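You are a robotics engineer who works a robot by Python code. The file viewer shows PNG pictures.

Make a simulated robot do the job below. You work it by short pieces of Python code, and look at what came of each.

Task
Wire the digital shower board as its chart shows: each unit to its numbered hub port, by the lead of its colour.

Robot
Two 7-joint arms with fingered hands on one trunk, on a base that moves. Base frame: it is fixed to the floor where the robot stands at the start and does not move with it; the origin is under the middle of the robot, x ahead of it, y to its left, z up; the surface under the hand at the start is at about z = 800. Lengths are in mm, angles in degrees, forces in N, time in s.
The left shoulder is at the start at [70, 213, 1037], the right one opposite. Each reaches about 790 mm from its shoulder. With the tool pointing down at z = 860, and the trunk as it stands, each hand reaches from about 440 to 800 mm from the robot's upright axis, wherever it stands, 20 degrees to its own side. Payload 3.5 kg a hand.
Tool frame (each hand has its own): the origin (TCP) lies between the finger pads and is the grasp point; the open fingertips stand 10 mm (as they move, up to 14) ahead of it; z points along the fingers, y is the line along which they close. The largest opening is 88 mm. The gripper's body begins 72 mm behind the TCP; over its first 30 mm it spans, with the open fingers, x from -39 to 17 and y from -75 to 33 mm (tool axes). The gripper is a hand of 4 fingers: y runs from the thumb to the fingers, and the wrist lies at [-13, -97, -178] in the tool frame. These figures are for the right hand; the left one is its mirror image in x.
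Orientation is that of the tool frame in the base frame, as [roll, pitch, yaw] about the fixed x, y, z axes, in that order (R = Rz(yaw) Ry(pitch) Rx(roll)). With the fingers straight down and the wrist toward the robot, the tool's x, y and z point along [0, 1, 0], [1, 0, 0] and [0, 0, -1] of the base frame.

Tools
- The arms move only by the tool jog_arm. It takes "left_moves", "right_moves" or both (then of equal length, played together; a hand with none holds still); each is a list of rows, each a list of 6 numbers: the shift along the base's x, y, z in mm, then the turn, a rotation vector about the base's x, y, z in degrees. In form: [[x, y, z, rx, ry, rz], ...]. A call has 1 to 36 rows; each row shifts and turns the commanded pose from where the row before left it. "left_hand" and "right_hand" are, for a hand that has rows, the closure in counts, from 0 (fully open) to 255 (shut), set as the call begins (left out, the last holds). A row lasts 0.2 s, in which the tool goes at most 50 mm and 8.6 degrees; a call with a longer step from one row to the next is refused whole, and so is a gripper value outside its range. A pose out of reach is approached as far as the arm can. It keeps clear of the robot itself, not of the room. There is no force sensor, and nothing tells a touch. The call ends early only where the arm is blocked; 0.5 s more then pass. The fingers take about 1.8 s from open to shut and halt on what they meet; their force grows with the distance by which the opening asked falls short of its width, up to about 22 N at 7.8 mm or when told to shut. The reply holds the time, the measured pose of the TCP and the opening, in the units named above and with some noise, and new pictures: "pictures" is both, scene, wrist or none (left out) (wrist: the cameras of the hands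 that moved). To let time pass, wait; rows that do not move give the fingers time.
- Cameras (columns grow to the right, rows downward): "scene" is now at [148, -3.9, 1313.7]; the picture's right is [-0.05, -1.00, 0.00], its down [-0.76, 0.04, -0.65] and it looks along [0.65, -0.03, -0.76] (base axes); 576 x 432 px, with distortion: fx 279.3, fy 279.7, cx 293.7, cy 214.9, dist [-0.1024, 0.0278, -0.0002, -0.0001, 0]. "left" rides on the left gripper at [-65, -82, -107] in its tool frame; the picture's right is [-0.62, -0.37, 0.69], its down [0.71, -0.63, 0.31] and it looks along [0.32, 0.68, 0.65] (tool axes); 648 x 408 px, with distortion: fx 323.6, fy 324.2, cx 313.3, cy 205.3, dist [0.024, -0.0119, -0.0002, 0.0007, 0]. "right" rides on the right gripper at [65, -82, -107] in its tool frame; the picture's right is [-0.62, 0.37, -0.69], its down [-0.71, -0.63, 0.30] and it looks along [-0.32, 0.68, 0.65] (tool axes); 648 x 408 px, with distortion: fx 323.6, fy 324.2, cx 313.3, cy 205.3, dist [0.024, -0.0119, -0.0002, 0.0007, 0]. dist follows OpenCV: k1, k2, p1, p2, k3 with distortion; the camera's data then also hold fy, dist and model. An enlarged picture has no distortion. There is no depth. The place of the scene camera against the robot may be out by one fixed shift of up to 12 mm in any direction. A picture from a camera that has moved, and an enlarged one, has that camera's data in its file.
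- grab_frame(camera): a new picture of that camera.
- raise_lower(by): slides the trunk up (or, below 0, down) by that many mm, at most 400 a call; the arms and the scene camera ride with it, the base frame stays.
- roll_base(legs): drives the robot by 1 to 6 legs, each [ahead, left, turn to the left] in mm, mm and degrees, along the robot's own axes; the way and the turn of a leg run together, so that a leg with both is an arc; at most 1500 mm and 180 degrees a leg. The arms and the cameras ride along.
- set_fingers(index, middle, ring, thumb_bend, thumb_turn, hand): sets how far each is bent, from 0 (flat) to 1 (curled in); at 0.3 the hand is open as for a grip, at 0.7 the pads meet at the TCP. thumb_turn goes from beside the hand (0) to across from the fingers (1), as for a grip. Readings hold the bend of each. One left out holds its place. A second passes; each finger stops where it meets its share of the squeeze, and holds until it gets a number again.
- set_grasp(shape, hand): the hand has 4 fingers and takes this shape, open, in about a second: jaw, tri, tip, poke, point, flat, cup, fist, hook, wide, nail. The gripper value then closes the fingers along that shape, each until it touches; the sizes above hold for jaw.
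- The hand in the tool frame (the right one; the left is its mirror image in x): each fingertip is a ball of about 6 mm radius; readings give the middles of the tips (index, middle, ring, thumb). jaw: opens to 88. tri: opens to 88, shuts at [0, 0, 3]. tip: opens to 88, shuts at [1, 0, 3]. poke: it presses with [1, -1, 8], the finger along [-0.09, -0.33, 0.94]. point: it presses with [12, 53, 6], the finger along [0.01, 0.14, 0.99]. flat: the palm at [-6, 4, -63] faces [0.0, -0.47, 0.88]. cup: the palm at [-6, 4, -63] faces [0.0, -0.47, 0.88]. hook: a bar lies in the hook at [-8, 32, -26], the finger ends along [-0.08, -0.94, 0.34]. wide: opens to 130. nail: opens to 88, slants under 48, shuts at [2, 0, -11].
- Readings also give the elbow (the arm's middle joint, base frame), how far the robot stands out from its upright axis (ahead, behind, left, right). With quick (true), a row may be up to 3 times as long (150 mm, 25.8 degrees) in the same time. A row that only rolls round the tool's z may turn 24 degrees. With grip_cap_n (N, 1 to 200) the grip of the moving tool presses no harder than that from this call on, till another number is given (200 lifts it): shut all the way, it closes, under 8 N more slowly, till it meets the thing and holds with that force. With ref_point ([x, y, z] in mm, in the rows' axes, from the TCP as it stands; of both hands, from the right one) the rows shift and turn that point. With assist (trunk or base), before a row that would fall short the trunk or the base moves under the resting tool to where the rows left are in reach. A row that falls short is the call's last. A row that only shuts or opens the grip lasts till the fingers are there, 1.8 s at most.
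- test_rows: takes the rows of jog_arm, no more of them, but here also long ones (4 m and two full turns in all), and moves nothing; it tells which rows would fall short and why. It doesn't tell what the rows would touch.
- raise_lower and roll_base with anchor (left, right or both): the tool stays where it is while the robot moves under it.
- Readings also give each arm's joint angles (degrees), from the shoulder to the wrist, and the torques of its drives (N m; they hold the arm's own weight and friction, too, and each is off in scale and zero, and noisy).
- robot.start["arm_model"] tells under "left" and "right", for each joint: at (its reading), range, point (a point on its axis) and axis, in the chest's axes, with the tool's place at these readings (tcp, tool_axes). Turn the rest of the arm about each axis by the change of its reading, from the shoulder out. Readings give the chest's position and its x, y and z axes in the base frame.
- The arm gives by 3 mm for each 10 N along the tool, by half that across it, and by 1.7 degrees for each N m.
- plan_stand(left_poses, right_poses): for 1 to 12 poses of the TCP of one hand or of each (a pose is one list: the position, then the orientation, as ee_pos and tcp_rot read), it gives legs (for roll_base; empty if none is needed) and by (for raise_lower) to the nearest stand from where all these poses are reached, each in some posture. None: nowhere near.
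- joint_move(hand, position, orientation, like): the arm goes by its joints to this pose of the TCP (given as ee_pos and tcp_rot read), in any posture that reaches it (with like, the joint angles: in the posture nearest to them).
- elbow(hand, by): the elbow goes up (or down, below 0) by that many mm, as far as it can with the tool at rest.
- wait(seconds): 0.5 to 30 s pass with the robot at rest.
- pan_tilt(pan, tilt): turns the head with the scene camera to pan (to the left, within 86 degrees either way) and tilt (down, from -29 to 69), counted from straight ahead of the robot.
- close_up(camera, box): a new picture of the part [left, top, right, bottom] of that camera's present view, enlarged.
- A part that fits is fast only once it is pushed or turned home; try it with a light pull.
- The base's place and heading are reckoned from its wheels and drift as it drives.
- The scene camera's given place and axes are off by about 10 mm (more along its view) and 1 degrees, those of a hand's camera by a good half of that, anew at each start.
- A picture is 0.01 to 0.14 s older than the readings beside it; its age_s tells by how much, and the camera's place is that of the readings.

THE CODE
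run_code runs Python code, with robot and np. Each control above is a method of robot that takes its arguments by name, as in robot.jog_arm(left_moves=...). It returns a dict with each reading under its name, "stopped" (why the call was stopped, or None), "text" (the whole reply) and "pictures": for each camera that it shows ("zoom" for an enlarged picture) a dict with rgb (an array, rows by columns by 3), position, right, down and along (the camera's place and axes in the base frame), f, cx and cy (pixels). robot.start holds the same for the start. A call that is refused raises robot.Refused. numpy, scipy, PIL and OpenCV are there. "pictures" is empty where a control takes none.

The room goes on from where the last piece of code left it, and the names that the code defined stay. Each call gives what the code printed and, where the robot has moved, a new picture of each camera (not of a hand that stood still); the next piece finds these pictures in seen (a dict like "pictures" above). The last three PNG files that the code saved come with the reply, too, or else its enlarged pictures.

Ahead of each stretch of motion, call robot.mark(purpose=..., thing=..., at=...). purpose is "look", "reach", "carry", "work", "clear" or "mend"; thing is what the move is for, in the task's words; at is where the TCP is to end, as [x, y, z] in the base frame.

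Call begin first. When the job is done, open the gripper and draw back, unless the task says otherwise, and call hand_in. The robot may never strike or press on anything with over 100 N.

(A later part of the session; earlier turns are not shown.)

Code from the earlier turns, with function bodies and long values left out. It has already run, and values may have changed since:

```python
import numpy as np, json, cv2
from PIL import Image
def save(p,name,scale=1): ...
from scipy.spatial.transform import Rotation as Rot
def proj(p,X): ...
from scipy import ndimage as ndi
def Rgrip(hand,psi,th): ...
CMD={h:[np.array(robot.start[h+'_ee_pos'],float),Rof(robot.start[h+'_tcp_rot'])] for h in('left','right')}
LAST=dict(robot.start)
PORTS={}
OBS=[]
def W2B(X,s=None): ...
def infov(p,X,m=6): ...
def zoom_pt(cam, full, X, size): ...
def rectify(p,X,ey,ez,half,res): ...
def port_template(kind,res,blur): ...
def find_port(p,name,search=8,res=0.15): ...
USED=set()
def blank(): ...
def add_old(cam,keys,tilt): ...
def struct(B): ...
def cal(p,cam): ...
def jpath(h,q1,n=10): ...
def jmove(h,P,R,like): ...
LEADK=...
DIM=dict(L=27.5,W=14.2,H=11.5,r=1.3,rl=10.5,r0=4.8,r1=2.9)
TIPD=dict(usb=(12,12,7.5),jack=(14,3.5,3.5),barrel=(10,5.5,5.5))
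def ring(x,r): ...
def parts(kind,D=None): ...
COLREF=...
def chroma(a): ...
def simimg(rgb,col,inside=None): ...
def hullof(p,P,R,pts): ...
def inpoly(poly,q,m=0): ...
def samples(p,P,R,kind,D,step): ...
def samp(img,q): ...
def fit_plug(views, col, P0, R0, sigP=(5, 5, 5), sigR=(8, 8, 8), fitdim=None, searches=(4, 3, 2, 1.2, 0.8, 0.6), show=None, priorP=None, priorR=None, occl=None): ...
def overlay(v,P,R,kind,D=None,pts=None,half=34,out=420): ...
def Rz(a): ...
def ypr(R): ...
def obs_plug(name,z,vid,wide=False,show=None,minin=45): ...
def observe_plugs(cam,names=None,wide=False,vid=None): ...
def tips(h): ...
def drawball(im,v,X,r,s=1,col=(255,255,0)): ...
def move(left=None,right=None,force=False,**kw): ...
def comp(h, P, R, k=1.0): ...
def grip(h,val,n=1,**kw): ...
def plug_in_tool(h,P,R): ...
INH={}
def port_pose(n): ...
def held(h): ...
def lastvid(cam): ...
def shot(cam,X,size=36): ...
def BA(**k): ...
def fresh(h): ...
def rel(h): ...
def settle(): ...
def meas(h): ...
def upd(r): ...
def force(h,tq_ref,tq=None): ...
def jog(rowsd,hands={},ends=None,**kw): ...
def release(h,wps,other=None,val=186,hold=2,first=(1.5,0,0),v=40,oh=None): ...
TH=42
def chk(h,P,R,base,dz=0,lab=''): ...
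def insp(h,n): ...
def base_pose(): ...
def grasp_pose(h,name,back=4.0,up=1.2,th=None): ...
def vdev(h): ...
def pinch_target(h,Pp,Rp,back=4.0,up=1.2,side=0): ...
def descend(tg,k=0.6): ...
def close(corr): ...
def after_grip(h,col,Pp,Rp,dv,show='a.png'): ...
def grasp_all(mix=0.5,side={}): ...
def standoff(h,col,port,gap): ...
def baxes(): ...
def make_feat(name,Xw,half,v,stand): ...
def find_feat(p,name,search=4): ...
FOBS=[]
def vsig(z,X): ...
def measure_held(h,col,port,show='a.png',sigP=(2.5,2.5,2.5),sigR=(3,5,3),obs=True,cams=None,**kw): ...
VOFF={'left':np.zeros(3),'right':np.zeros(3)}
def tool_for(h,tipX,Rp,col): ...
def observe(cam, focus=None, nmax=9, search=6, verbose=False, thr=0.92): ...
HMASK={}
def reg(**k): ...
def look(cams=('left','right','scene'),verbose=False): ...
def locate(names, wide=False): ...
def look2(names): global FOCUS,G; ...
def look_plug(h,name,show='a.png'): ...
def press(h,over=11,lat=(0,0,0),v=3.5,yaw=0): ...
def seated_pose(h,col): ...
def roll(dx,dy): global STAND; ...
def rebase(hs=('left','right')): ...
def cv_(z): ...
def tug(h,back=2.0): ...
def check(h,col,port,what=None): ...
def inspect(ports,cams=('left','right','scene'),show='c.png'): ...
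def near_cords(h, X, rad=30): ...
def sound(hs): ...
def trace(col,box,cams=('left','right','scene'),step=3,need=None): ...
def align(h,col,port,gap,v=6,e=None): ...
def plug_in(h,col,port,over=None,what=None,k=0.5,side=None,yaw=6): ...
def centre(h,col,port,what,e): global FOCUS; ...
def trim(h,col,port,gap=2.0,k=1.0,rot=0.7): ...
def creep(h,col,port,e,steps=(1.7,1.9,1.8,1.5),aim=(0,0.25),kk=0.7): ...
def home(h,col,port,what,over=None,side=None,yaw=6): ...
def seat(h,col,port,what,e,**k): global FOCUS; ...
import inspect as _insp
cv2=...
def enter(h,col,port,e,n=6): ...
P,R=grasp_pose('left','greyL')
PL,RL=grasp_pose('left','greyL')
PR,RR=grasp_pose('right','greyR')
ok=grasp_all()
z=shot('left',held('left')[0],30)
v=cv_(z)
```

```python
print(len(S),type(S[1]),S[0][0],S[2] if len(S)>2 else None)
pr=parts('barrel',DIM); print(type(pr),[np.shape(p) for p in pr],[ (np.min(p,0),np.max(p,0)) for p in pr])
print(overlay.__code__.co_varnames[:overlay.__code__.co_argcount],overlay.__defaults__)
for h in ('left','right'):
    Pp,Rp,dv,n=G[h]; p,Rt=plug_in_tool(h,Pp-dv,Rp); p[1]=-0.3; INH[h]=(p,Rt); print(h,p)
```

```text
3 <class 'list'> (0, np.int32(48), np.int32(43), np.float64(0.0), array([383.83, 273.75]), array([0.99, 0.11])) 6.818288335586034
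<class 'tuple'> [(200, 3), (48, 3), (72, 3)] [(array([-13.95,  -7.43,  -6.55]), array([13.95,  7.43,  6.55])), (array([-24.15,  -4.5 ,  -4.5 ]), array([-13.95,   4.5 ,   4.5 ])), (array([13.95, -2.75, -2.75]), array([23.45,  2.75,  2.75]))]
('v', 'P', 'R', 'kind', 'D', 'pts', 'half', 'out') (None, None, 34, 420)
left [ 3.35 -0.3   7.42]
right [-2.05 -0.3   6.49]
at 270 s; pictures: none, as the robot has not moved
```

```python
def fit_edges(views,col,P0,R0,sigP=(2,2,2),sigR=(3,3,3),sigV=None,show=None,searches=None,temper=0.35,**kw):
    kind=LEADK[col]; pr=parts(kind,DIM); rng=np.random.default_rng(0); nv=len(views)
    sigV=list(sigV) if sigV is not None else [0.01]*nv
    sig=np.r_[sigP,sigR,np.repeat(sigV,2)].astype(float); x=np.zeros(len(sig)); GR=[]
    def pose(x): return P0+R0@x[:3],R0@Rot.from_rotvec(np.radians(x[3:6])).as_matrix()
    for v in views:
        ppm=v['f']/((P0-v['position'])@v['along']); a=cv2.GaussianBlur(np.log(v['rgb'].astype(np.float32)+15),(0,0),max(0.9,0.14*ppm))
        GR.append((cv2.Sobel(a,cv2.CV_32F,1,0,ksize=3)/8*ppm,cv2.Sobel(a,cv2.CV_32F,0,1,ksize=3)/8*ppm,ppm))
    ts=np.arange(-5,5.01,0.1); spread=np.minimum(sig,np.r_[2,2,2,3,3,3,[1]*(2*nv)])
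    for it in range(3):
        P,R=pose(x); Js=[];Ls=[];recs=[]
        for vi,(v,(gx,gy,ppm)) in enumerate(zip(views,GR)):
            S=samples(v,P,R,kind,DIM,1.0)[0]; X=np.array([pr[k][a]*(1-t)+pr[k][b]*t for k,a,b,t,pt,n in S]); N=np.array([s[5] for s in S])
            def uv(x): Pq,Rq=pose(x); return proj(v,X@Rq.T+Pq)+x[6+2*vi:8+2*vi]*ppm
            u0=uv(x); J=np.stack([((uv(x+np.eye(len(x))[j]*0.1)-u0)*N).sum(1)/ppm/0.1 for j in range(len(x))],1)
            pts=(u0[:,None]+ts[None,:,None]*ppm*N[:,None]).astype(np.float32)
            ax=cv2.remap(gx,pts[...,0],pts[...,1],cv2.INTER_LINEAR); ay=cv2.remap(gy,pts[...,0],pts[...,1],cv2.INTER_LINEAR)
            gn=np.linalg.norm(ax*N[:,None,0,None]+ay*N[:,None,1,None],axis=2); gt=np.linalg.norm(-ax*N[:,None,1,None]+ay*N[:,None,0,None],axis=2)
            g=gn*(gn**2/(gn**2+gt**2+1e-6))**6
            loc=ndi.maximum_filter1d(gn,13,axis=1); pk=(gn/(loc+1e-6))**4
            L=np.log(1+5*pk*g/(g+0.25)); Js.append(J); Ls.append(L); recs.append((u0,N,ppm))
        J=np.concatenate(Js); L=np.concatenate(Ls); rows=np.arange(len(J))[None]
        mu=np.zeros(len(x)); C=np.diag((spread*(1 if it==0 else 0.3))**2)
        for st,bl in enumerate([6,5,4,3,3,2,2,1.5,1,1,0.7,0.7] if it==0 else [2,1.5,1,1,0.7,0.7,0.7]):
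            Lb=ndi.gaussian_filter1d(L,bl,axis=1); D=rng.multivariate_normal(mu,C,2500); D[0]=mu
            f=np.clip((D@J.T+5)/0.1,0,len(ts)-1.001); i0=f.astype(int); fr=f-i0
            sc=temper*(Lb[rows,i0]*(1-fr)+Lb[rows,i0+1]*fr).sum(1)-0.5*(((x+D)/sig)**2).sum(1)
            el=D[np.argsort(-sc)[:120]]; mu=el.mean(0); C=1.25*np.cov(el.T)+np.diag((0.02*spread)**2)
        x=x+mu; tfin=J@mu
    good=[]; o=0; inl=0
    for Lv,(u0,N,ppm) in zip(Ls,recs):
        t=tfin[o:o+len(Lv)]; o+=len(Lv); q=[]
        for i in range(len(Lv)):
            m=np.abs(ts-t[i])<0.35; j=np.argmax(np.where(m,Lv[i],0))
            if Lv[i,j]>0.9: q.append(u0[i]+N[i]*ts[j]*ppm)
        good.append(np.array(q).reshape(-1,2)); inl+=len(q)
    P,R=pose(x)
    if show:
        ims=[]
        for vi,v in enumerate(views):
            w=dict(v); w['cx']=v['cx']+x[6+2*vi]*GR[vi][2]; w['cy']=v['cy']+x[7+2*vi]*GR[vi][2]
            w['rgb']=np.clip(v['rgb'].astype(float)**0.8*3.4,0,255).astype(np.uint8); ims.append(overlay(w,P,R,kind,pts=good[vi],half=28))
        save(np.concatenate(ims,1),show)
    return P,R,dict(n=len(J),inl=inl,sd=np.sqrt(np.diag(C))[:6],off=x[6:].reshape(-1,2))
if '_fit_col' not in globals(): _fit_col=fit_plug
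def fit_plug(views,col,*a,**k): return (fit_edges if col in EDGECOL else _fit_col)(views,col,*a,**k)
EDGECOL={'grey'}
import time as _t
for h,f in (('left','a.png'),('right','b.png')):
    t0=_t.time(); z=shot(h,held(h)[0],30); Pf,Rf,info=fit_plug([cv_(z)],'grey',*held(h),sigP=(1,1,1),sigR=(3,3,3),show=f); print(h,plug_in_tool(h,Pf,Rf)[0],ypr(Rf),info,_t.time()-t0)
```

```text
left [3.19 0.51 7.61] [93.12  0.05  3.06] {'n': 72, 'inl': 33, 'sd': array([0.09, 0.09, 0.05, 0.15, 0.13, 0.28]), 'off': array([[-0.,  0.]])} 2.2801625728607178
right [-0.79 -0.07  6.72] [-89.11  -0.53  -1.73] {'n': 73, 'inl': 29, 'sd': array([0.07, 0.05, 0.03, 0.13, 0.08, 0.15]), 'off': array([[-0., -0.]])} 2.5962681770324707
at 270 s; pictures: a.png, b.png
```

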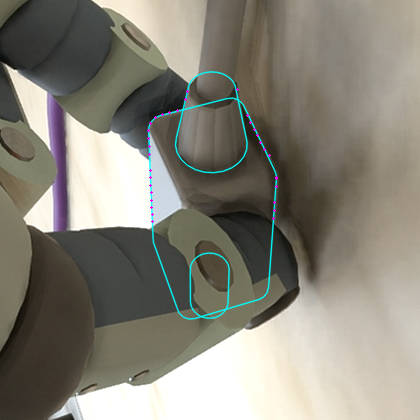

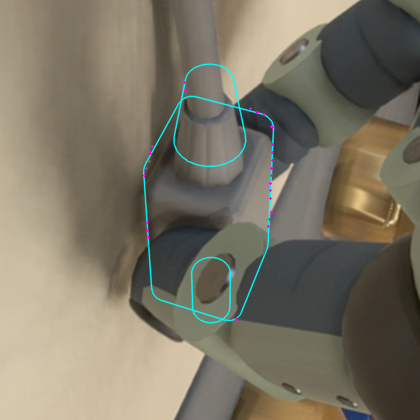

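```python
h='left'; z=shot(h,held(h)[0],30); Pf,Rf,info=fit_plug([cv_(z)],'grey',*held(h),sigP=(1,1,1),sigR=(3,3,3)); INH[h]=plug_in_tool(h,Pf,Rf)
h='right'; z=shot(h,held(h)[0],30); P,R=held(h); ims=[]
for dx in (1.5,3,4.5):
    Pf,Rf,info=fit_plug([cv_(z)],'grey',P+R[:,0]*dx,R,sigP=(1.5,0.7,0.7),sigR=(3,3,2),show='b.png'); print(dx,plug_in_tool(h,Pf,Rf)[0],(Pf-P)@R,ypr(Rf),info['inl']); ims.append(np.array(Image.open('b.png')))
save(np.concatenate(ims,1),'b.png')
```

```text
1.5 [-3.03 -0.46  8.49] [ 2.07 -0.15 -0.82] [-87.35  -0.17  -2.18] 27
3 [-4.59 -0.78  9.77] [ 4.09 -0.47 -0.74] [-87.12   0.7   -2.36] 26
4.5 [-4.93 -0.51 10.24] [ 4.65 -0.2  -0.85] [-87.04   0.81  -2.1 ] 28
at 270 s; pictures: b.png
```

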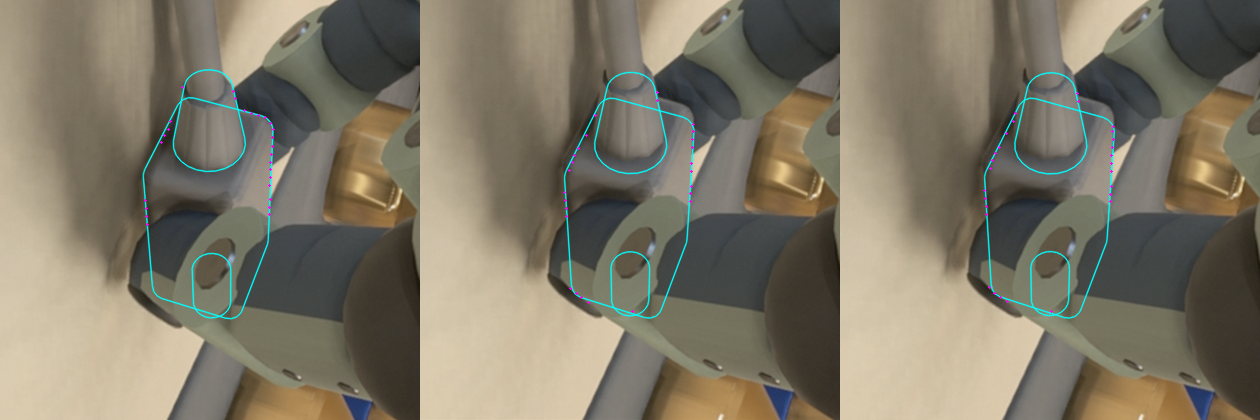

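```python
Pf,Rf,info=fit_plug([cv_(z)],'grey',P+R[:,0]*1.5,R,sigP=(1.5,0.7,0.7),sigR=(3,3,2)); INH['right']=plug_in_tool('right',Pf,Rf)
src=_insp.getsource(fit_edges).replace("N=np.array([s[5] for s in S])","N=np.array([s[5] for s in S]); X,N=rings(v,P,R,X,N)")
def rings(v,P,R,X,N):
    c=(v['position']-P)@R; Xs=[X];Ns=[N]
    for x0,r,n in((-DIM['L']/2,DIM['r0'],16),(-DIM['L']/2-DIM['rl'],DIM['r1'],10)):
        if c[0]>x0-25: continue
        a0=np.arctan2(c[2],c[1]); a=a0+np.linspace(-1.2,1.2,n); f=lambda a:np.c_[np.full(len(a),x0),r*np.cos(a),r*np.sin(a)]
        tg=proj(v,f(a+0.02)@R.T+P)-proj(v,f(a-0.02)@R.T+P); tg/=np.linalg.norm(tg,axis=1)[:,None]
        Xs.append(f(a)); Ns.append(np.c_[tg[:,1],-tg[:,0]])
    return np.concatenate(Xs),np.concatenate(Ns)
exec(src)
PL=CMD['left'][0]; PR=CMD['right'][0]
pl=[(PL+[0,-8,90],None),(np.array([440,20,1040.]),Rgrip('left',22,TH))]; pr_=[(PR+[0,8,90],None),(np.array([450,-350,1050.]),Rgrip('right',-20,TH))]
r=move(left=pl,right=pr_,test=True)
if 'short' not in r['text']:
    robot.mark(purpose='carry',thing='grey lead, to hub port 8 and the mood lamp',at=[676,-135,875])
    move(left=pl,right=pr_)
```

```text
13 rows: every row is in reach
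left fingertips at the last pose, as now bent (base frame): [[446.0, 11.0, 1038.0], [419.0, 15.0, 1075.0], [423.0, 19.0, 1090.0], [438.0, 31.0, 1039.0]]
right fingertips at the last pose, as now bent (base frame): [[454.0, -342.0, 1048.0], [428.0, -346.0, 1085.0], [432.0, -351.0, 1100.0], [447.0, -363.0, 1049.0]]
left P [ 442.4    20.69 1040.01] err [2.4  0.69 0.01] rot err [ 0.46  0.09 -0.6 ] open 11.3 q [157.0, 34.8, 35.3, 110.2, 23.6, -6.7, -94.2] elbow [66.8, 224.3, 1259.0]
right P [ 449.27 -350.06 1048.53] err [-0.73 -0.06 -1.47] rot err [ 0.94 -0.06  0.29] open 7.9 q [165.8, 22.6, 6.3, 106.7, -7.5, -14.5, -89.1] elbow [44.1, -467.5, 1295.5]
t 273.9 base [-124.8, -138.8, -0.0] chest [-121.0, -142.8, 1036.6] stopped None
at 274 s; pictures: scene, right, left
```

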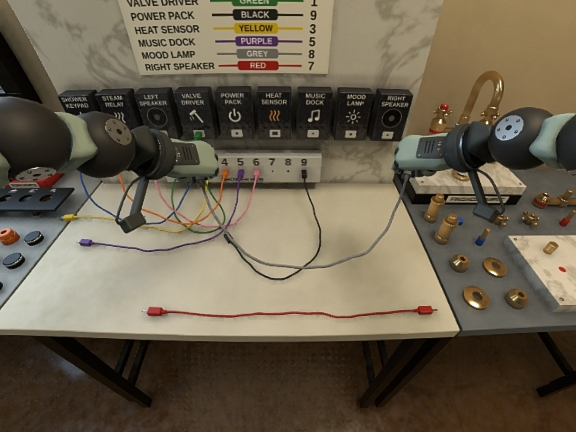

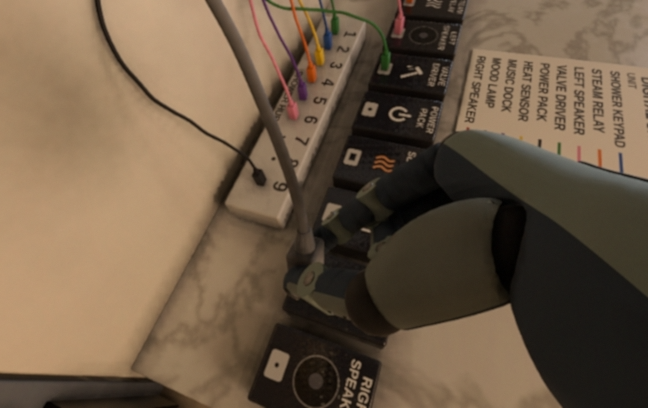

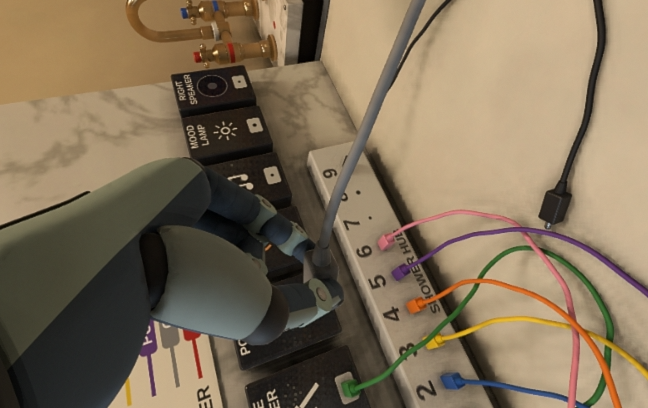

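```python
roll(128,-55); rebase()
Ps,Rs=standoff('left','grey','H8',10); Pu,Ru=standoff('right','grey','U8',30)
robot.mark(purpose='carry',thing='grey lead, to hub port 8 and the mood lamp',at=[float(x) for x in Ps.round()])
move(left=[(Ps+[-32,4,62],Rs),(Ps+[-12,0,18],Rs),(Ps+[0,0,0.5],Rs)],right=[(Pu+[-15,-15,15],Ru),(Pu,Ru)],v=38,rad=30)
FOCUS=[W2B(PORTS['H8'])]
e=measure_held('left','grey','H8',sigP=(2,2,2),sigR=(4,6,3))
```

```text
base [   0.5 -198.1   -0.2] None
view 329 scene d4 d6 U6 d3 H7 t2 d7 H8 d8 d9 t0 n5 i6 n6 U7 i7 U8 n7 U9 i9
reg: chi 0.31 max 0.6 stand [ 2.43 -3.1 ] -0.19 | s 20 [ 0.  -0.  -0.4] [ 0.   -0.06 -0.  ]
left P [ 675.57 -136.78  876.33] err [1.05 0.4  1.11] rot err [ 0.59  0.11 -0.34] open 12.0 q [117.5, 20.8, 36.9, 78.8, -5.1, -13.5, -113.8] elbow [335.9, 102.8, 1147.4]
right P [ 652.24 -300.59  992.93] err [-0.88  2.16 -0.62] rot err [1.04 0.2  0.3 ] open 7.9 q [139.1, 17.8, 17.6, 83.6, -21.1, -21.3, -95.2] elbow [279.9, -493.3, 1235.0]
t 279.9 base [0.5, -198.1, -0.2] chest [7.7, -196.1, 1036.2] stopped None
reg: chi 0.52 max 1.9 stand [ 2.77 -3.22] -0.2 | l 3 [-0.5  0.1 -0.4] [-0.04 -0.11 -0.05] r 10 [-0.1 -0.1  0.3] [-0.02 -0.02  0.03] s 4 [ 0.4  0.  -0.3] [-0.05 -0.05  0.  ]
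grey H8 TIP [-11.34   1.18   3.31] ypr [-0.3 -2.6  0.9] in tool [ 2.8 -0.1  5.8] chg [-0.4 -0.6 -1.8] n 102 325 sd [0.1 0.1 0.1 0.2 0.1 0.2] sv [0.2 0.2 0.3] off [-0. -0.  0. -0.  0.  0.]
at 281 s; pictures: scene, right, left, a.png
```

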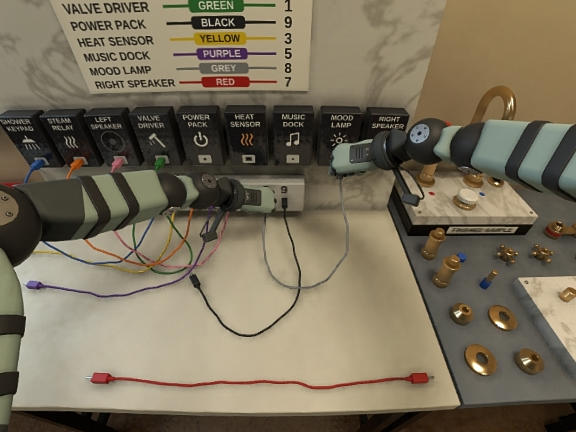

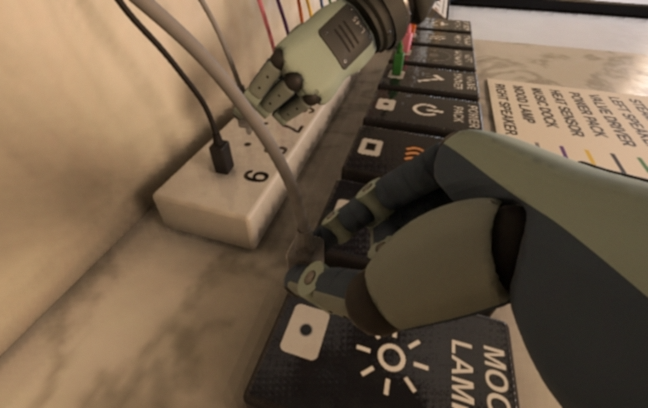

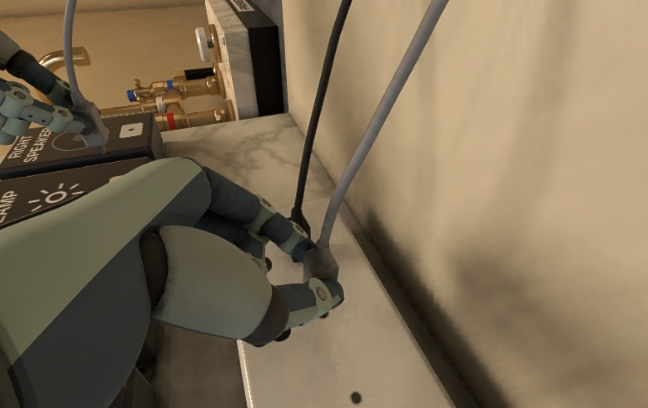

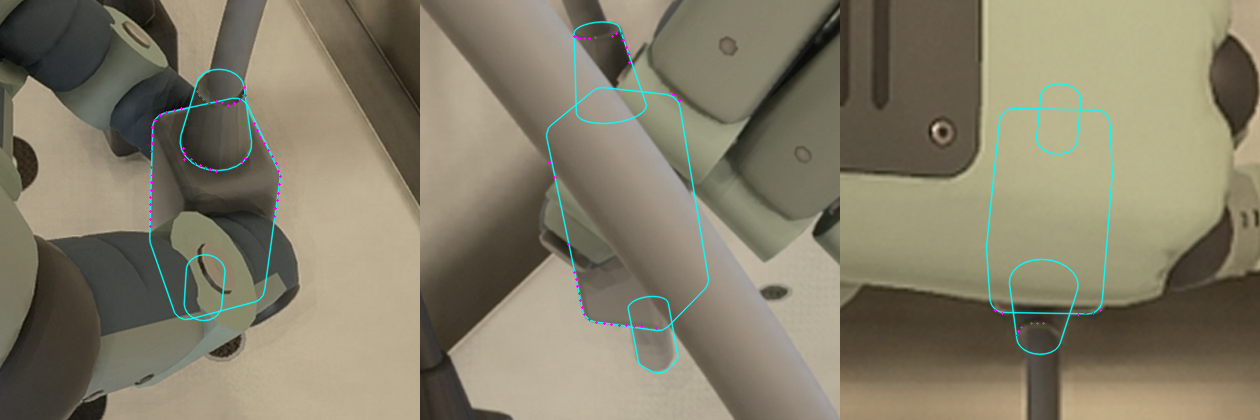

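```python
robot.mark(purpose='work',thing='grey lead, plug into hub port 8',at=[float(x) for x in (W2B(PORTS['H8'])+[-20,0,4]).round()])
align('left','grey','H8',4.5,e=e); e=measure_held('left','grey','H8',sigP=(1.5,1.5,1.5),sigR=(2,3,1))
```

```text
reg: chi 0.54 max 1.9 stand [ 2.9  -3.12] -0.23 | l 5 [-0.4 -0.4 -0.6] [-0.01 -0.13 -0.03] r 8 [-0.   0.   0.3] [-0.01 -0.02  0.03] s 5 [ 0.4 -0.2 -0.2] [-0.01 -0.04  0.01]
grey H8 TIP [-4.35 -0.13 -0.25] ypr [ 0.  -0.2 -0.6] in tool [ 2.9 -0.   6. ] chg [0.  0.1 0.2] n 118 319 sd [0.1 0.  0.  0.1 0.1 0.1] sv [0.2 0.2 0.3] off [-0.  0.  0. -0. -0.  0.]
at 282 s; pictures: scene, left, a.png
```

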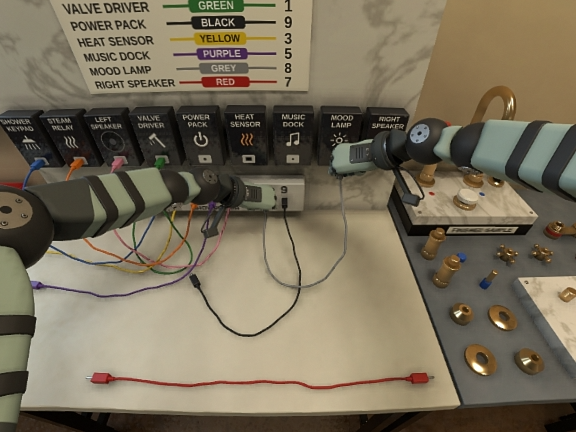

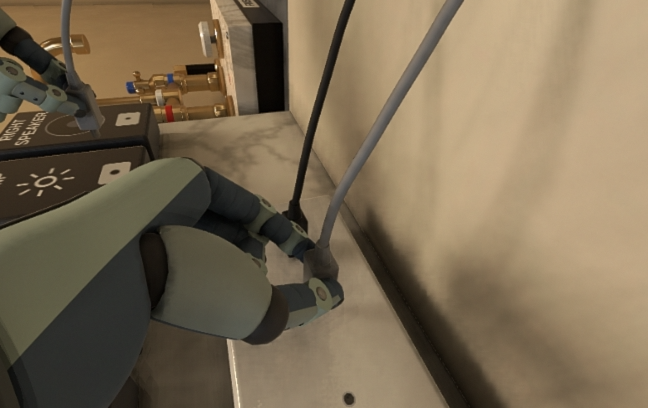

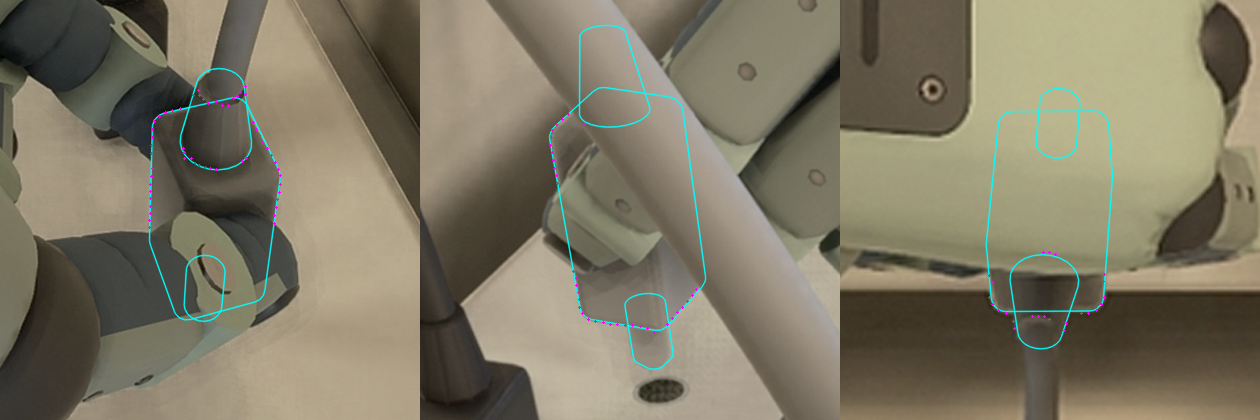

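```python
ok,e=enter('left','grey','H8',e); print(ok)
if ok: print(home('left','grey','H8','hub port 8',over=8.5,yaw=4))
```

```text
reg: chi 0.56 max 1.9 stand [ 2.95 -2.99] -0.24 | l 5 [-0.5 -1.1 -0.2] [ 0.04 -0.16 -0.02] r 7 [0.1 0.3 0.4] [-0.    0.03  0.04] s 5 [ 0.4 -0.2 -0.2] [ 0.   -0.04  0.01]
grey H8 TIP [-1.1  -1.41 -0.17] ypr [-0.  -0.2 -0.9] in tool [ 2.8 -0.1  5.9] chg [-0.  -0.1 -0.1] n 122 319 sd [0.1 0.1 0.1 0.2 0.1 0.1] sv [0.2 0.3 0.3] off [ 0.   0.   0.  -0.1  0.1 -0. ]
reg: chi 0.62 max 1.9 stand [ 2.93 -2.92] -0.26 | l 5 [ 0.2 -0.7 -1.2] [-0.01 -0.1  -0.06] r 7 [0.  0.4 0.4] [-0.01  0.03  0.03] s 5 [ 0.4 -0.1 -0.2] [ 0.01 -0.04  0.01]
grey H8 TIP [-0.85 -0.07  0.02] ypr [ 0.2 -0.1 -1. ] in tool [2.8 0.1 6.1] chg [-0.   0.2  0.2] n 114 318 sd [0.1 0.1 0.1 0.2 0.1 0.1] sv [0.2 0.3 0.3] off [-0.  -0.   0.  -0.  -0.   0.1]
reg: chi 0.58 max 1.5 stand [ 2.78 -2.96] -0.28 | l 5 [ 0.5  0.6 -1.1] [ 0.   -0.08  0.03] r 7 [-0.1  0.4  0.4] [0.   0.05 0.04] s 5 [ 0.3 -0.1 -0.2] [ 0.01 -0.03  0.01]
grey H8 TIP [1.1  0.39 0.28] ypr [ 0.9  0.1 -0.6] in tool [ 2.9 -0.2  6.2] chg [ 0.  -0.2  0.1] n 115 318 sd [0.1 0.1 0.1 0.2 0.1 0.1] sv [0.2 0.2 0.3] off [ 0.1 -0.1  0.2 -0.1  0.  -0.1]
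reg: chi 0.57 max 1.5 stand [ 2.65 -2.97] -0.29 | l 5 [ 0.2 -0.1  0.2] [-0.07 -0.17 -0.02] r 7 [-0.2  0.3  0.4] [0.   0.05 0.04] s 5 [ 0.3 -0.1 -0.2] [ 0.01 -0.03  0.  ]
grey H8 TIP [2.06 0.22 0.28] ypr [ 1.1 -1.2 -0.4] in tool [2.7 0.2 5.7] chg [-0.2  0.3 -0.5] n 117 320 sd [0.1 0.1 0.1 0.2 0.1 0.1] sv [0.2 0.3 0.3] off [ 0.1 -0.   0.2 -0.1  0.1 -0.1]
True
force [13.05  0.62 -0.25] err [-6.86 -0.74  0.65] [-1.9, 10.5, 3.4] [-3.5, -10.6, 1.7]
reg: chi 0.57 max 1.3 stand [ 2.48 -2.99] -0.29 | l 5 [ 0.3 -0.2 -0.2] [-0.06 -0.18  0.03] r 8 [ 0.1 -0.3 -0.3] [-0.05  0.03  0.02] s 5 [-0.  -0.1 -0. ] [ 0.01 -0.03 -0.  ]
grey H8 TIP [ 9.96 -0.94 -0.05] ypr [-0.7  0.  -4.4] in tool [0.6 0.6 5. ] chg [-2.1  0.4 -0.7] n 148 319 sd [0.1 0.1 0.1 0.3 0.1 0.1] sv [0.2 0.2 0.3] off [ 0.1 -0.   0.1  0.1 -0.1 -0.1]
pull force [-4.29  0.18  3.09] err [-0.53  0.8  -0.48]
reg: chi 0.57 max 1.5 stand [ 2.4  -2.94] -0.29 | l 5 [ 0.6 -0.1 -0.1] [-0.08 -0.12 -0.03] r 7 [-0.8 -0.5 -0.5] [0.02 0.19 0.03] s 5 [ 0.2 -0.1 -0.1] [ 0.02 -0.02  0.  ]
grey H8 TIP [ 9.18  3.88 -2.07] ypr [ 3.1  3.1 -4.9] in tool [ 3.2 -1.6  6.5] chg [ 2.6 -2.1  1.6] n 114 314 sd [0.1 0.1 0.1 0.3 0.1 0.2] sv [0.2 0.3 0.3] off [ 0.1 -0.   0.1  0.  -0.  -0.1]
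HOLDS
True
at 292 s; pictures: scene, left, a.png
```

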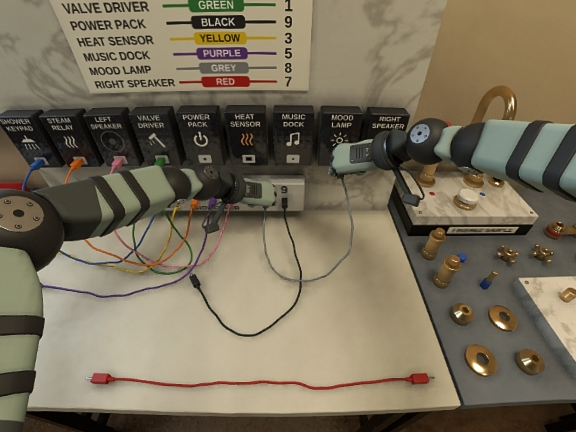

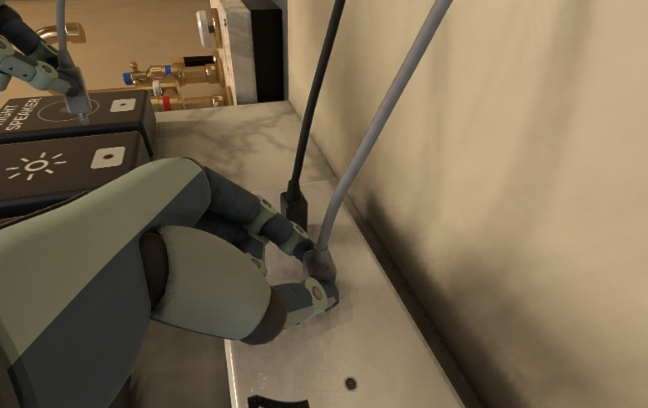

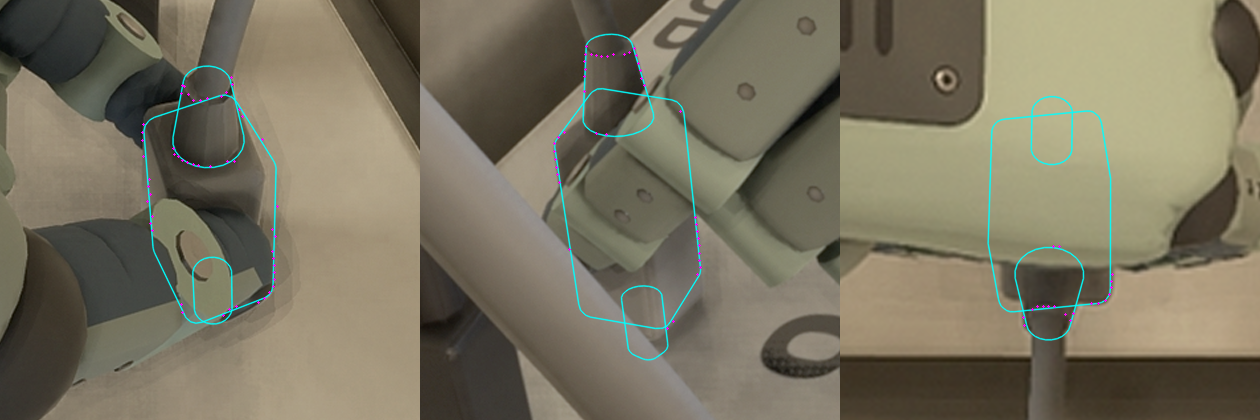

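```python
inspect(['H8'])
X,Rp=port_pose('H8'); P=X-Rp[:,0]*DIM['L']/2; zs=[shot(c,P,36) for c in ('left','right','scene')]
Pf,Rf,info=fit_plug([cv_(z) for z in zs],'grey',P,Rp,sigP=(2,0.4,0.4),sigR=(6,1.5,1.5),sigV=[vsig(z,P) for z in zs],show='a.png'); print((Pf-P)@Rp,ypr(Rp.T@Rf),info['inl'])
```

```text
H8 grey gap -0.20 +-0.1 lat [0.46 0.12] [-2.7  0.8  3.8] ['l', 'r', 's'] 134
[0.23 0.43 0.11] [-2.65  0.78  3.84] 135
at 292 s; pictures: c.png, a.png
```

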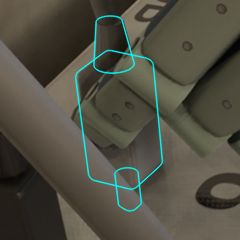

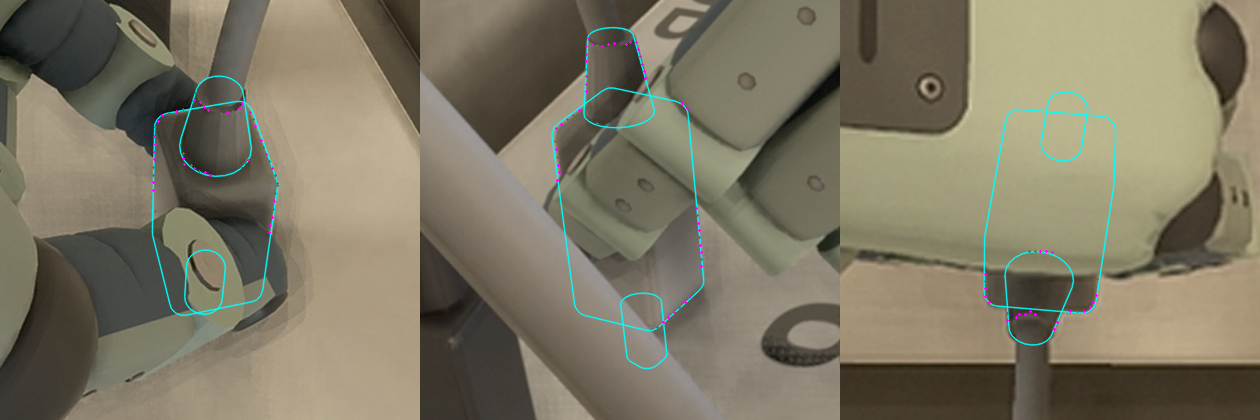

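```python
USED.add('H8'); FOCUS=[W2B(PORTS['U8'])]
e=measure_held('right','grey','U8',sigP=(2,1.5,2),sigR=(4,6,3),show='b.png')
robot.mark(purpose='clear',thing='grey lead in hub port 8',at=[590,-20,1050])
release('left',[(np.array([590,-20,1050.]),Rgrip('left',0,TH))],other=[comp('right',*standoff('right','grey','U8',7),0.7)])
e=measure_held('right','grey','U8',sigP=(1.5,1.5,1.5),sigR=(3,4,2))
```

```text
reg: chi 0.55 max 1.5 stand [ 2.35 -2.93] -0.27 | l 5 [ 0.6 -0.1 -0.1] [-0.08 -0.12 -0.02] r 8 [-0.9 -0.5 -0.4] [0.01 0.19 0.02] s 9 [ 0.4  0.3 -0.3] [ 0.   -0.02 -0.01]
grey U8 TIP [-30.12   1.91   0.16] ypr [ 0.4  4.3 -4. ] in tool [-4.4 -1.3  6.9] chg [-1.4 -0.9 -1.5] n 103 327 sd [0.1 0.1 0.1 0.2 0.1 0.2] sv [0.2 0.2 0.3] off [ 0.1  0.   0.1 -0.1 -0.1 -0. ]
left P [ 589.88  -21.36 1049.13] err [-0.12 -1.36 -0.87] rot err [ 0.45  0.15 -0.65] open 24.7 q [151.9, 39.1, 31.4, 96.1, 9.2, -30.4, -114.7] elbow [204.9, 189.6, 1236.4]
right P [ 675.39 -301.91  990.61] err [-0.72  1.83 -0.61] rot err [0.95 0.16 0.32] open 7.3 q [134.0, 19.6, 18.8, 79.5, -24.8, -17.8, -97.2] elbow [293.7, -501.4, 1212.7]
t 294.8 base [0.5, -198.1, -0.1] chest [7.5, -196.4, 1037.5] stopped None
reg: chi 2.28 max 24.5 stand [ 2.29 -2.84] -0.25 | l 10 [-0.2  0.8  0.3] [-0.08  0.01 -0.03] r 15 [-0.3 -0.3 -0.1] [-0.05  0.    0.03] s 13 [ 0.4  0.3 -0.4] [ 0.   -0.03 -0.01]
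grey U8 TIP [-4.9   1.64 -2.23] ypr [ 1.3  2.3 -4.1] in tool [-5.5  0.   9.5] chg [-1.1  1.4  2.5] n 79 304 sd [0.  0.  0.  0.2 0.1 0.1] sv [0.2 0.2 0.3] off [-0.   0.  -0.1  0.1 -0.   0.1]
at 297 s; pictures: scene, right, left, b.png, a.png
```

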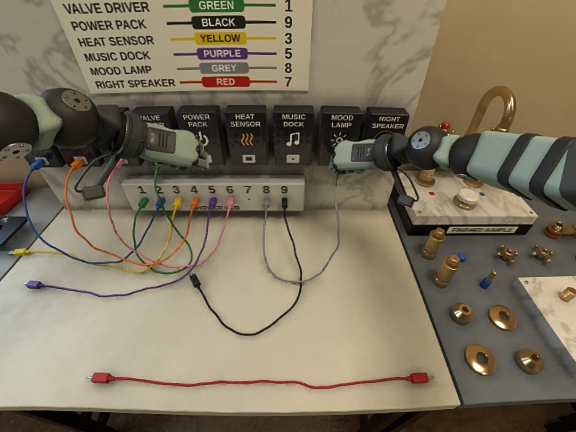

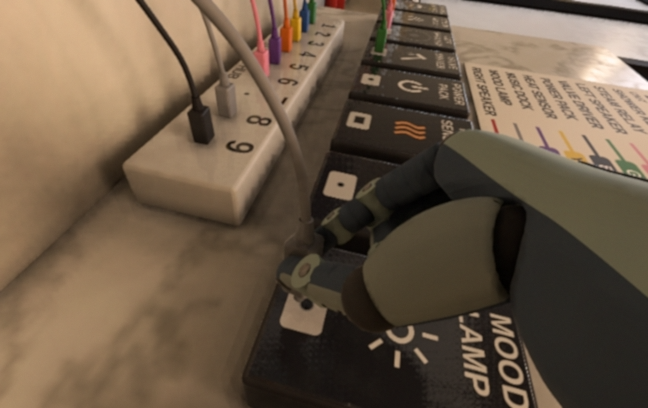

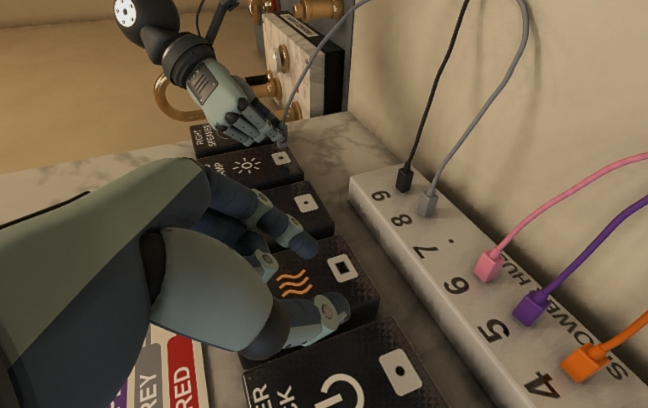

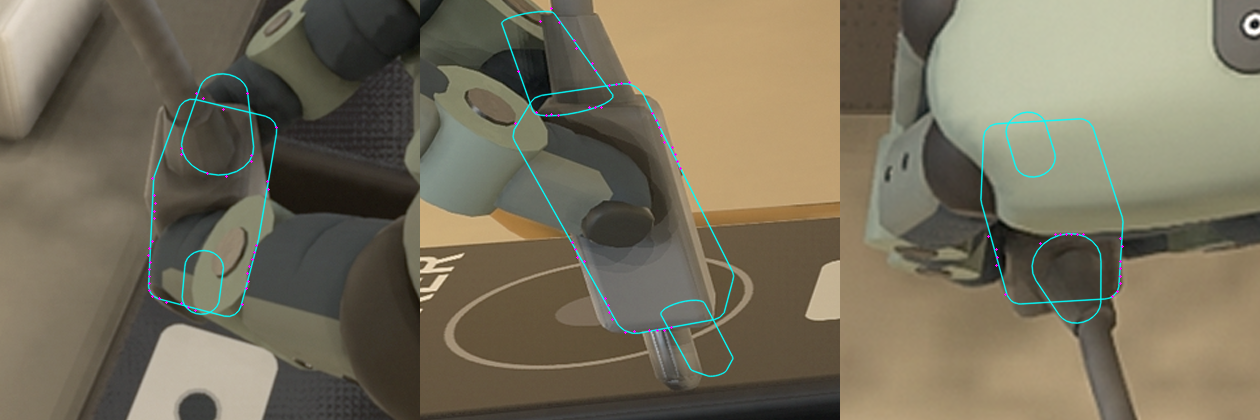

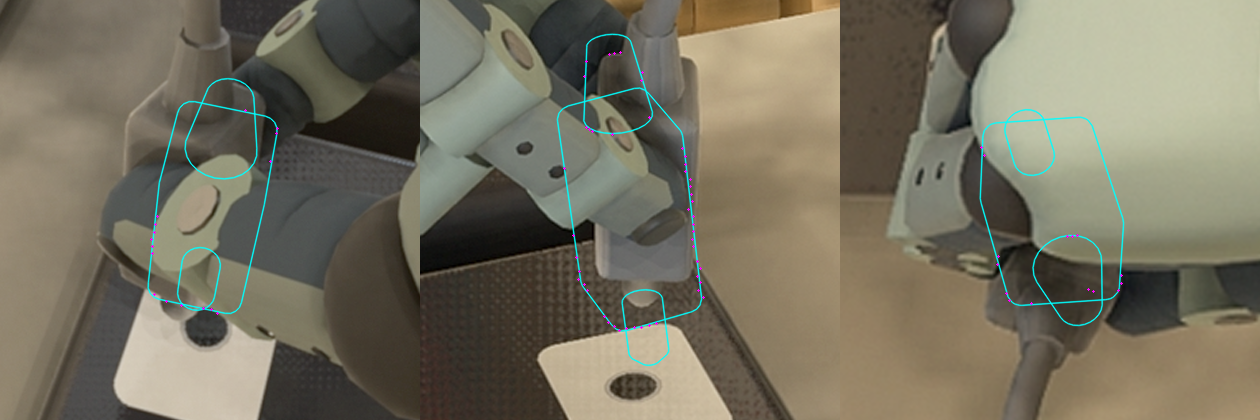

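```python
print(LAST['right_fingertips'],LAST['right_opening'],LAST['right_bend'])
P,R=held('right'); ims=[]
for c in ('right','left','scene'):
    z=shot(c,P,40); v=cv_(z); v['rgb']=np.clip(v['rgb'].astype(float)**0.7*6.0,0,255).astype(np.uint8)
    uv=proj(v,P)[0]; hh=34*v['f']/((P-v['position'])@v['along']); s=520/(2*hh)
    M=np.array([[s,0,260-s*uv[0]],[0,s,260-s*uv[1]]]); ims.append(cv2.warpAffine(v['rgb'],M,(520,520),flags=cv2.INTER_CUBIC))
save(np.concatenate(ims,1),'b.png')
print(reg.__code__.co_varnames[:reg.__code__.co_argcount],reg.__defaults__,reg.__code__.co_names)
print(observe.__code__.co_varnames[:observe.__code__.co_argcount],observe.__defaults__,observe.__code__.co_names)
```

```text
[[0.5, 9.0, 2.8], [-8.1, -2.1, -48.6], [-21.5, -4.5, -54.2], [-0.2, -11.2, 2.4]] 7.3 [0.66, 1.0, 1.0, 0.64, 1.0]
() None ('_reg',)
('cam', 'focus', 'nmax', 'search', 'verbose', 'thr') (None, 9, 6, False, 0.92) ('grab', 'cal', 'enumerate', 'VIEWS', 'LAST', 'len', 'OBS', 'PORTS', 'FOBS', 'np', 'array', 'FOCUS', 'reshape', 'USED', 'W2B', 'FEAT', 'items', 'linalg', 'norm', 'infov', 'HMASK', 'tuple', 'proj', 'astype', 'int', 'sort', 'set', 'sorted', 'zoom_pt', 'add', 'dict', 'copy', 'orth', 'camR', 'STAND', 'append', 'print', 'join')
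at 297 s; pictures: b.png
```

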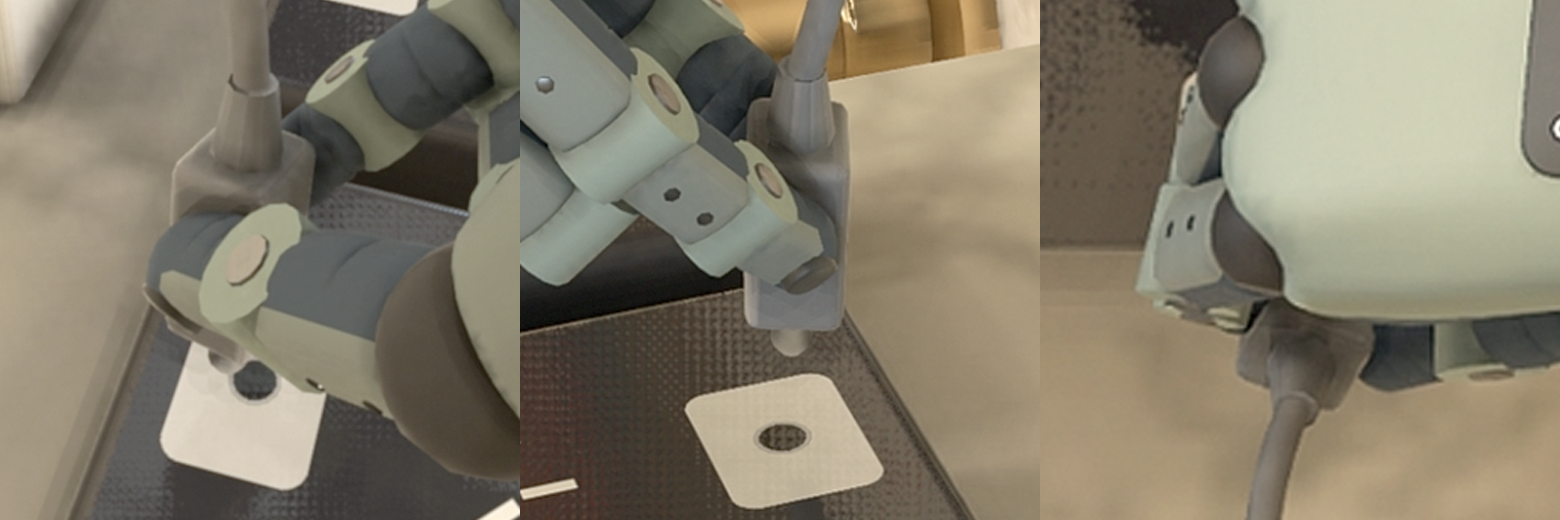

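```python
print(type(OBS),len(OBS),OBS[-1], type(FOBS),len(FOBS),FOBS[-1])
print(lastvid('right'),lastvid('left'),lastvid('scene'))
for L_,nm in ((OBS,'OBS'),(FOBS,'FOBS')):
    for o in L_[-40:]:
        print(nm,{k:(np.round(v,1) if isinstance(v,np.ndarray) and v.size<4 else v) for k,v in o.items() if not isinstance(v,dict) and not(isinstance(v,np.ndarray) and v.size>=4)} if isinstance(o,dict) else [a for a in o if not isinstance(a,dict)])
```

```text
<class 'list'> 1644 (356, 'H7', array([-0.16, -0.06])) <class 'list'> 2041 (356, 'd3', array([-0.43, -0.09]))
355 354 356
OBS [344, 'U7', array([-0. , -0.2])]
OBS [344, 'U5', array([-0.32, -0.2 ])]
OBS [345, 'H7', array([0.11, 0.57])]
OBS [345, 'U8', array([-0.62, -0.12])]
OBS [345, 'U9', array([-0.58, -0.29])]
OBS [346, 'U6', array([ 0.18, -0.18])]
OBS [346, 'U8', array([-0.02,  0.38])]
OBS [346, 'U5', array([ 0.22, -0.31])]
OBS [347, 'U6', array([-0.16, -0.2 ])]
OBS [347, 'U7', array([-0. , -0.2])]
OBS [347, 'U5', array([-0.32, -0.2 ])]
OBS [348, 'H7', array([0.14, 0.54])]
OBS [348, 'U8', array([-0.62, -0.12])]
OBS [348, 'U9', array([-0.57, -0.26])]
OBS [349, 'U6', array([ 0.17, -0.18])]
OBS [349, 'U8', array([-0.03,  0.39])]
OBS [349, 'U5', array([ 0.22, -0.31])]
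OBS [350, 'U6', array([-0.16, -0.2 ])]
OBS [350, 'U7', array([-0. , -0.2])]
OBS [351, 'U8', array([-0.63, -0.15])]
OBS [351, 'U9', array([-0.58, -0.31])]
OBS [351, 'H7', array([0.11, 0.55])]
OBS [352, 'U8', array([-0.02,  0.38])]
OBS [352, 'U6', array([ 0.18, -0.18])]
OBS [352, 'U5', array([ 0.22, -0.31])]
OBS [353, 'U7', array([-0. , -0.2])]
OBS [353, 'U6', array([-0.16, -0.2 ])]
OBS [353, 'U5', array([-0.32, -0.2 ])]
OBS [354, 'U8', array([-0.1 , -0.15])]
OBS [354, 'U7', array([-0.02, -0.01])]
OBS [354, 'U6', array([0.09, 0.19])]
OBS [354, 'H7', array([0.42, 0.11])]
OBS [354, 'U5', array([0.27, 0.51])]
OBS [355, 'U7', array([ 0.08, -0.06])]
OBS [355, 'U6', array([ 0.14, -0.26])]
OBS [355, 'H7', array([-0.21, -0.34])]
OBS [355, 'U5', array([ 0.18, -0.39])]
OBS [356, 'U7', array([-0. , -0.2])]
OBS [356, 'U6', array([-0.16, -0.2 ])]
OBS [356, 'H7', array([-0.16, -0.06])]
FOBS [350, 'i5', array([-0.33, -0.26])]
FOBS [351, 'i8', array([-0.82, -0.13])]
FOBS [351, 'n9', array([-0.87, -0.28])]
FOBS [352, 'c83', array([-0.1 ,  0.44])]
FOBS [352, 'c80', array([0.05, 0.33])]
FOBS [352, 'c81', array([-0.05,  0.31])]
FOBS [352, 'c82', array([0.01, 0.47])]
FOBS [352, 'd8', array([-0.12, -0.17])]
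FOBS [353, 'n8', array([ 0.17, -0.32])]
FOBS [353, 'n9', array([ 0.34, -0.32])]
FOBS [353, 'i7', array([-0.  , -0.26])]
FOBS [353, 'n7', array([-0.  , -0.32])]
FOBS [353, 'd9', array([-0.03, -0.09])]
FOBS [353, 'i5', array([-0.34, -0.26])]
FOBS [354, 'i8', array([-0.19, -0.13])]
FOBS [354, 'n9', array([-0.31, -0.22])]
FOBS [354, 'd9', array([ 0.21, -0.03])]
FOBS [354, 'd8', array([0.27, 0.04])]
FOBS [354, 'i6', array([-0.04,  0.23])]
FOBS [355, 'c83', array([-0.1 ,  0.36])]
FOBS [355, 'c80', array([0.08, 0.27])]
FOBS [355, 'c82', array([0.02, 0.4 ])]
FOBS [355, 'c73', array([ 0.03, -0.04])]
FOBS [355, 'c72', array([ 0.11, -0.02])]
FOBS [355, 'n8', array([0.47, 0.43])]
FOBS [355, 'd9', array([-0.23, -0.18])]
FOBS [355, 'd8', array([-0.17, -0.26])]
FOBS [355, 'i6', array([ 0.28, -0.24])]
FOBS [355, 'i5', array([ 0.29, -0.37])]
FOBS [355, 'i4', array([ 0.29, -0.46])]
FOBS [356, 'n8', array([ 0.17, -0.32])]
FOBS [356, 'n9', array([ 0.34, -0.32])]
FOBS [356, 'i7', array([-0.  , -0.26])]
FOBS [356, 'n7', array([-0.  , -0.32])]
FOBS [356, 'd9', array([-0.03, -0.09])]
FOBS [356, 'd8', array([-0.1 , -0.09])]
FOBS [356, 'd7', array([-0.16, -0.09])]
FOBS [356, 'd6', array([-0.23, -0.09])]
FOBS [356, 'd4', array([-0.36, -0.09])]
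FOBS [356, 'd3', array([-0.43, -0.09])]
at 297 s; pictures: none, as the robot has not moved
```

```python
FOBS[:]=[o for o in FOBS if not(o[0]==355 and o[1] in('c83','c80'))]
reg(); reg()
def refit(h,col,port,starts,show='a.png',sigP=(3,3,3),sigR=(10,8,8)):
    P,R=held(h); P=P+vdev(h); zs=[shot(c,P,40) for c in (h,'left' if h=='right' else 'right','scene')]; vs=[cv_(z) for z in zs]; sv=[vsig(z,P) for z in zs]; X,Rp=port_pose(port); best=None
    for dP,rv in starts:
        R0=Rp@Rot.from_euler('zyx',rv,degrees=True).as_matrix(); Pf,Rf,info=fit_edges(vs,col,P+Rp@np.array(dP,float),R0,sigP=sigP,sigR=sigR,sigV=sv)
        tip=Pf+Rf[:,0]*(DIM['L']/2+TIPD[LEADK[col]][0]); print(dP,rv,'->',((Pf-P)@Rp).round(1),ypr(Rp.T@Rf).round(1),'tip',((tip-X)@Rp).round(1),info['inl'])
        if best is None or info['inl']>best[2]['inl']: best=(Pf,Rf,info)
    Pf,Rf,info=fit_edges(vs,col,best[0],best[1],sigP=(1,1,1),sigR=(3,3,3),sigV=sv,show=show); return Pf,Rf,info
Pf,Rf,info=refit('right','grey','U8',[((-4,0,0),(y,p,r)) for y in(-10,-20) for p in(-8,0) for r in(-15,0,15)])
```

```text
reg: chi 0.57 max 1.6 stand [ 2.29 -2.84] -0.25 | l 10 [-0.2  0.8  0.3] [-0.08  0.01 -0.03] r 13 [-0.3 -0.3 -0.1] [-0.05  0.01  0.03] s 13 [ 0.4  0.3 -0.4] [ 0.   -0.03 -0.01]
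reg: chi 0.57 max 1.6 stand [ 2.29 -2.84] -0.25 | l 10 [-0.2  0.8  0.3] [-0.08  0.01 -0.03] r 13 [-0.3 -0.3 -0.1] [-0.05  0.01  0.03] s 13 [ 0.4  0.3 -0.4] [ 0.   -0.03 -0.01]
(-4, 0, 0) (-10, -8, -15) -> [-5.8 -1.4 -0.5] [-13.7  -8.4  -6.3] tip [-11.6  -5.8   1.6] 107
(-4, 0, 0) (-10, -8, 0) -> [-4.9 -1.  -2.8] [-12.5  -1.9  17.7] tip [-10.3  -4.9  -3.3] 173
(-4, 0, 0) (-10, -8, 15) -> [-4.9 -1.  -2.8] [-12.5  -1.9  17.7] tip [-10.3  -4.9  -3.3] 175
(-4, 0, 0) (-10, 0, -15) -> [-5.  -1.8 -1.1] [-14.   -1.2  -7.1] tip [-10.6  -6.3  -1.9] 84
(-4, 0, 0) (-10, 0, 0) -> [-4.9 -1.  -2.8] [-12.5  -1.9  17.7] tip [-10.3  -4.9  -3.3] 175
(-4, 0, 0) (-10, 0, 15) -> [-4.9 -1.  -2.8] [-12.6  -2.   17.3] tip [-10.4  -5.   -3.3] 175
(-4, 0, 0) (-20, -8, -15) -> [-4.9  0.1 -0. ] [-14.3   1.4  -7.9] tip [-10.5  -4.5  -1.9] 79
(-4, 0, 0) (-20, -8, 0) -> [-4.9 -1.  -2.4] [-12.8  -3.   15.1] tip [-10.4  -5.1  -2.5] 155
(-4, 0, 0) (-20, -8, 15) -> [-4.9 -1.  -2.8] [-12.5  -1.9  17.7] tip [-10.3  -4.9  -3.3] 176
(-4, 0, 0) (-20, 0, -15) -> [-3.6 -1.2 -0.4] [-10.2  -2.6 -11.8] tip [-8.9 -4.2 -0.6] 85
(-4, 0, 0) (-20, 0, 0) -> [-6.  -2.4 -2. ] [-22.    1.1   1.9] tip [-12.6 -10.1  -3.8] 82
(-4, 0, 0) (-20, 0, 15) -> [-4.9 -1.2 -2.9] [-13.3  -1.7  17.3] tip [-10.4  -5.5  -3.5] 168
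at 297 s; pictures: a.png
```

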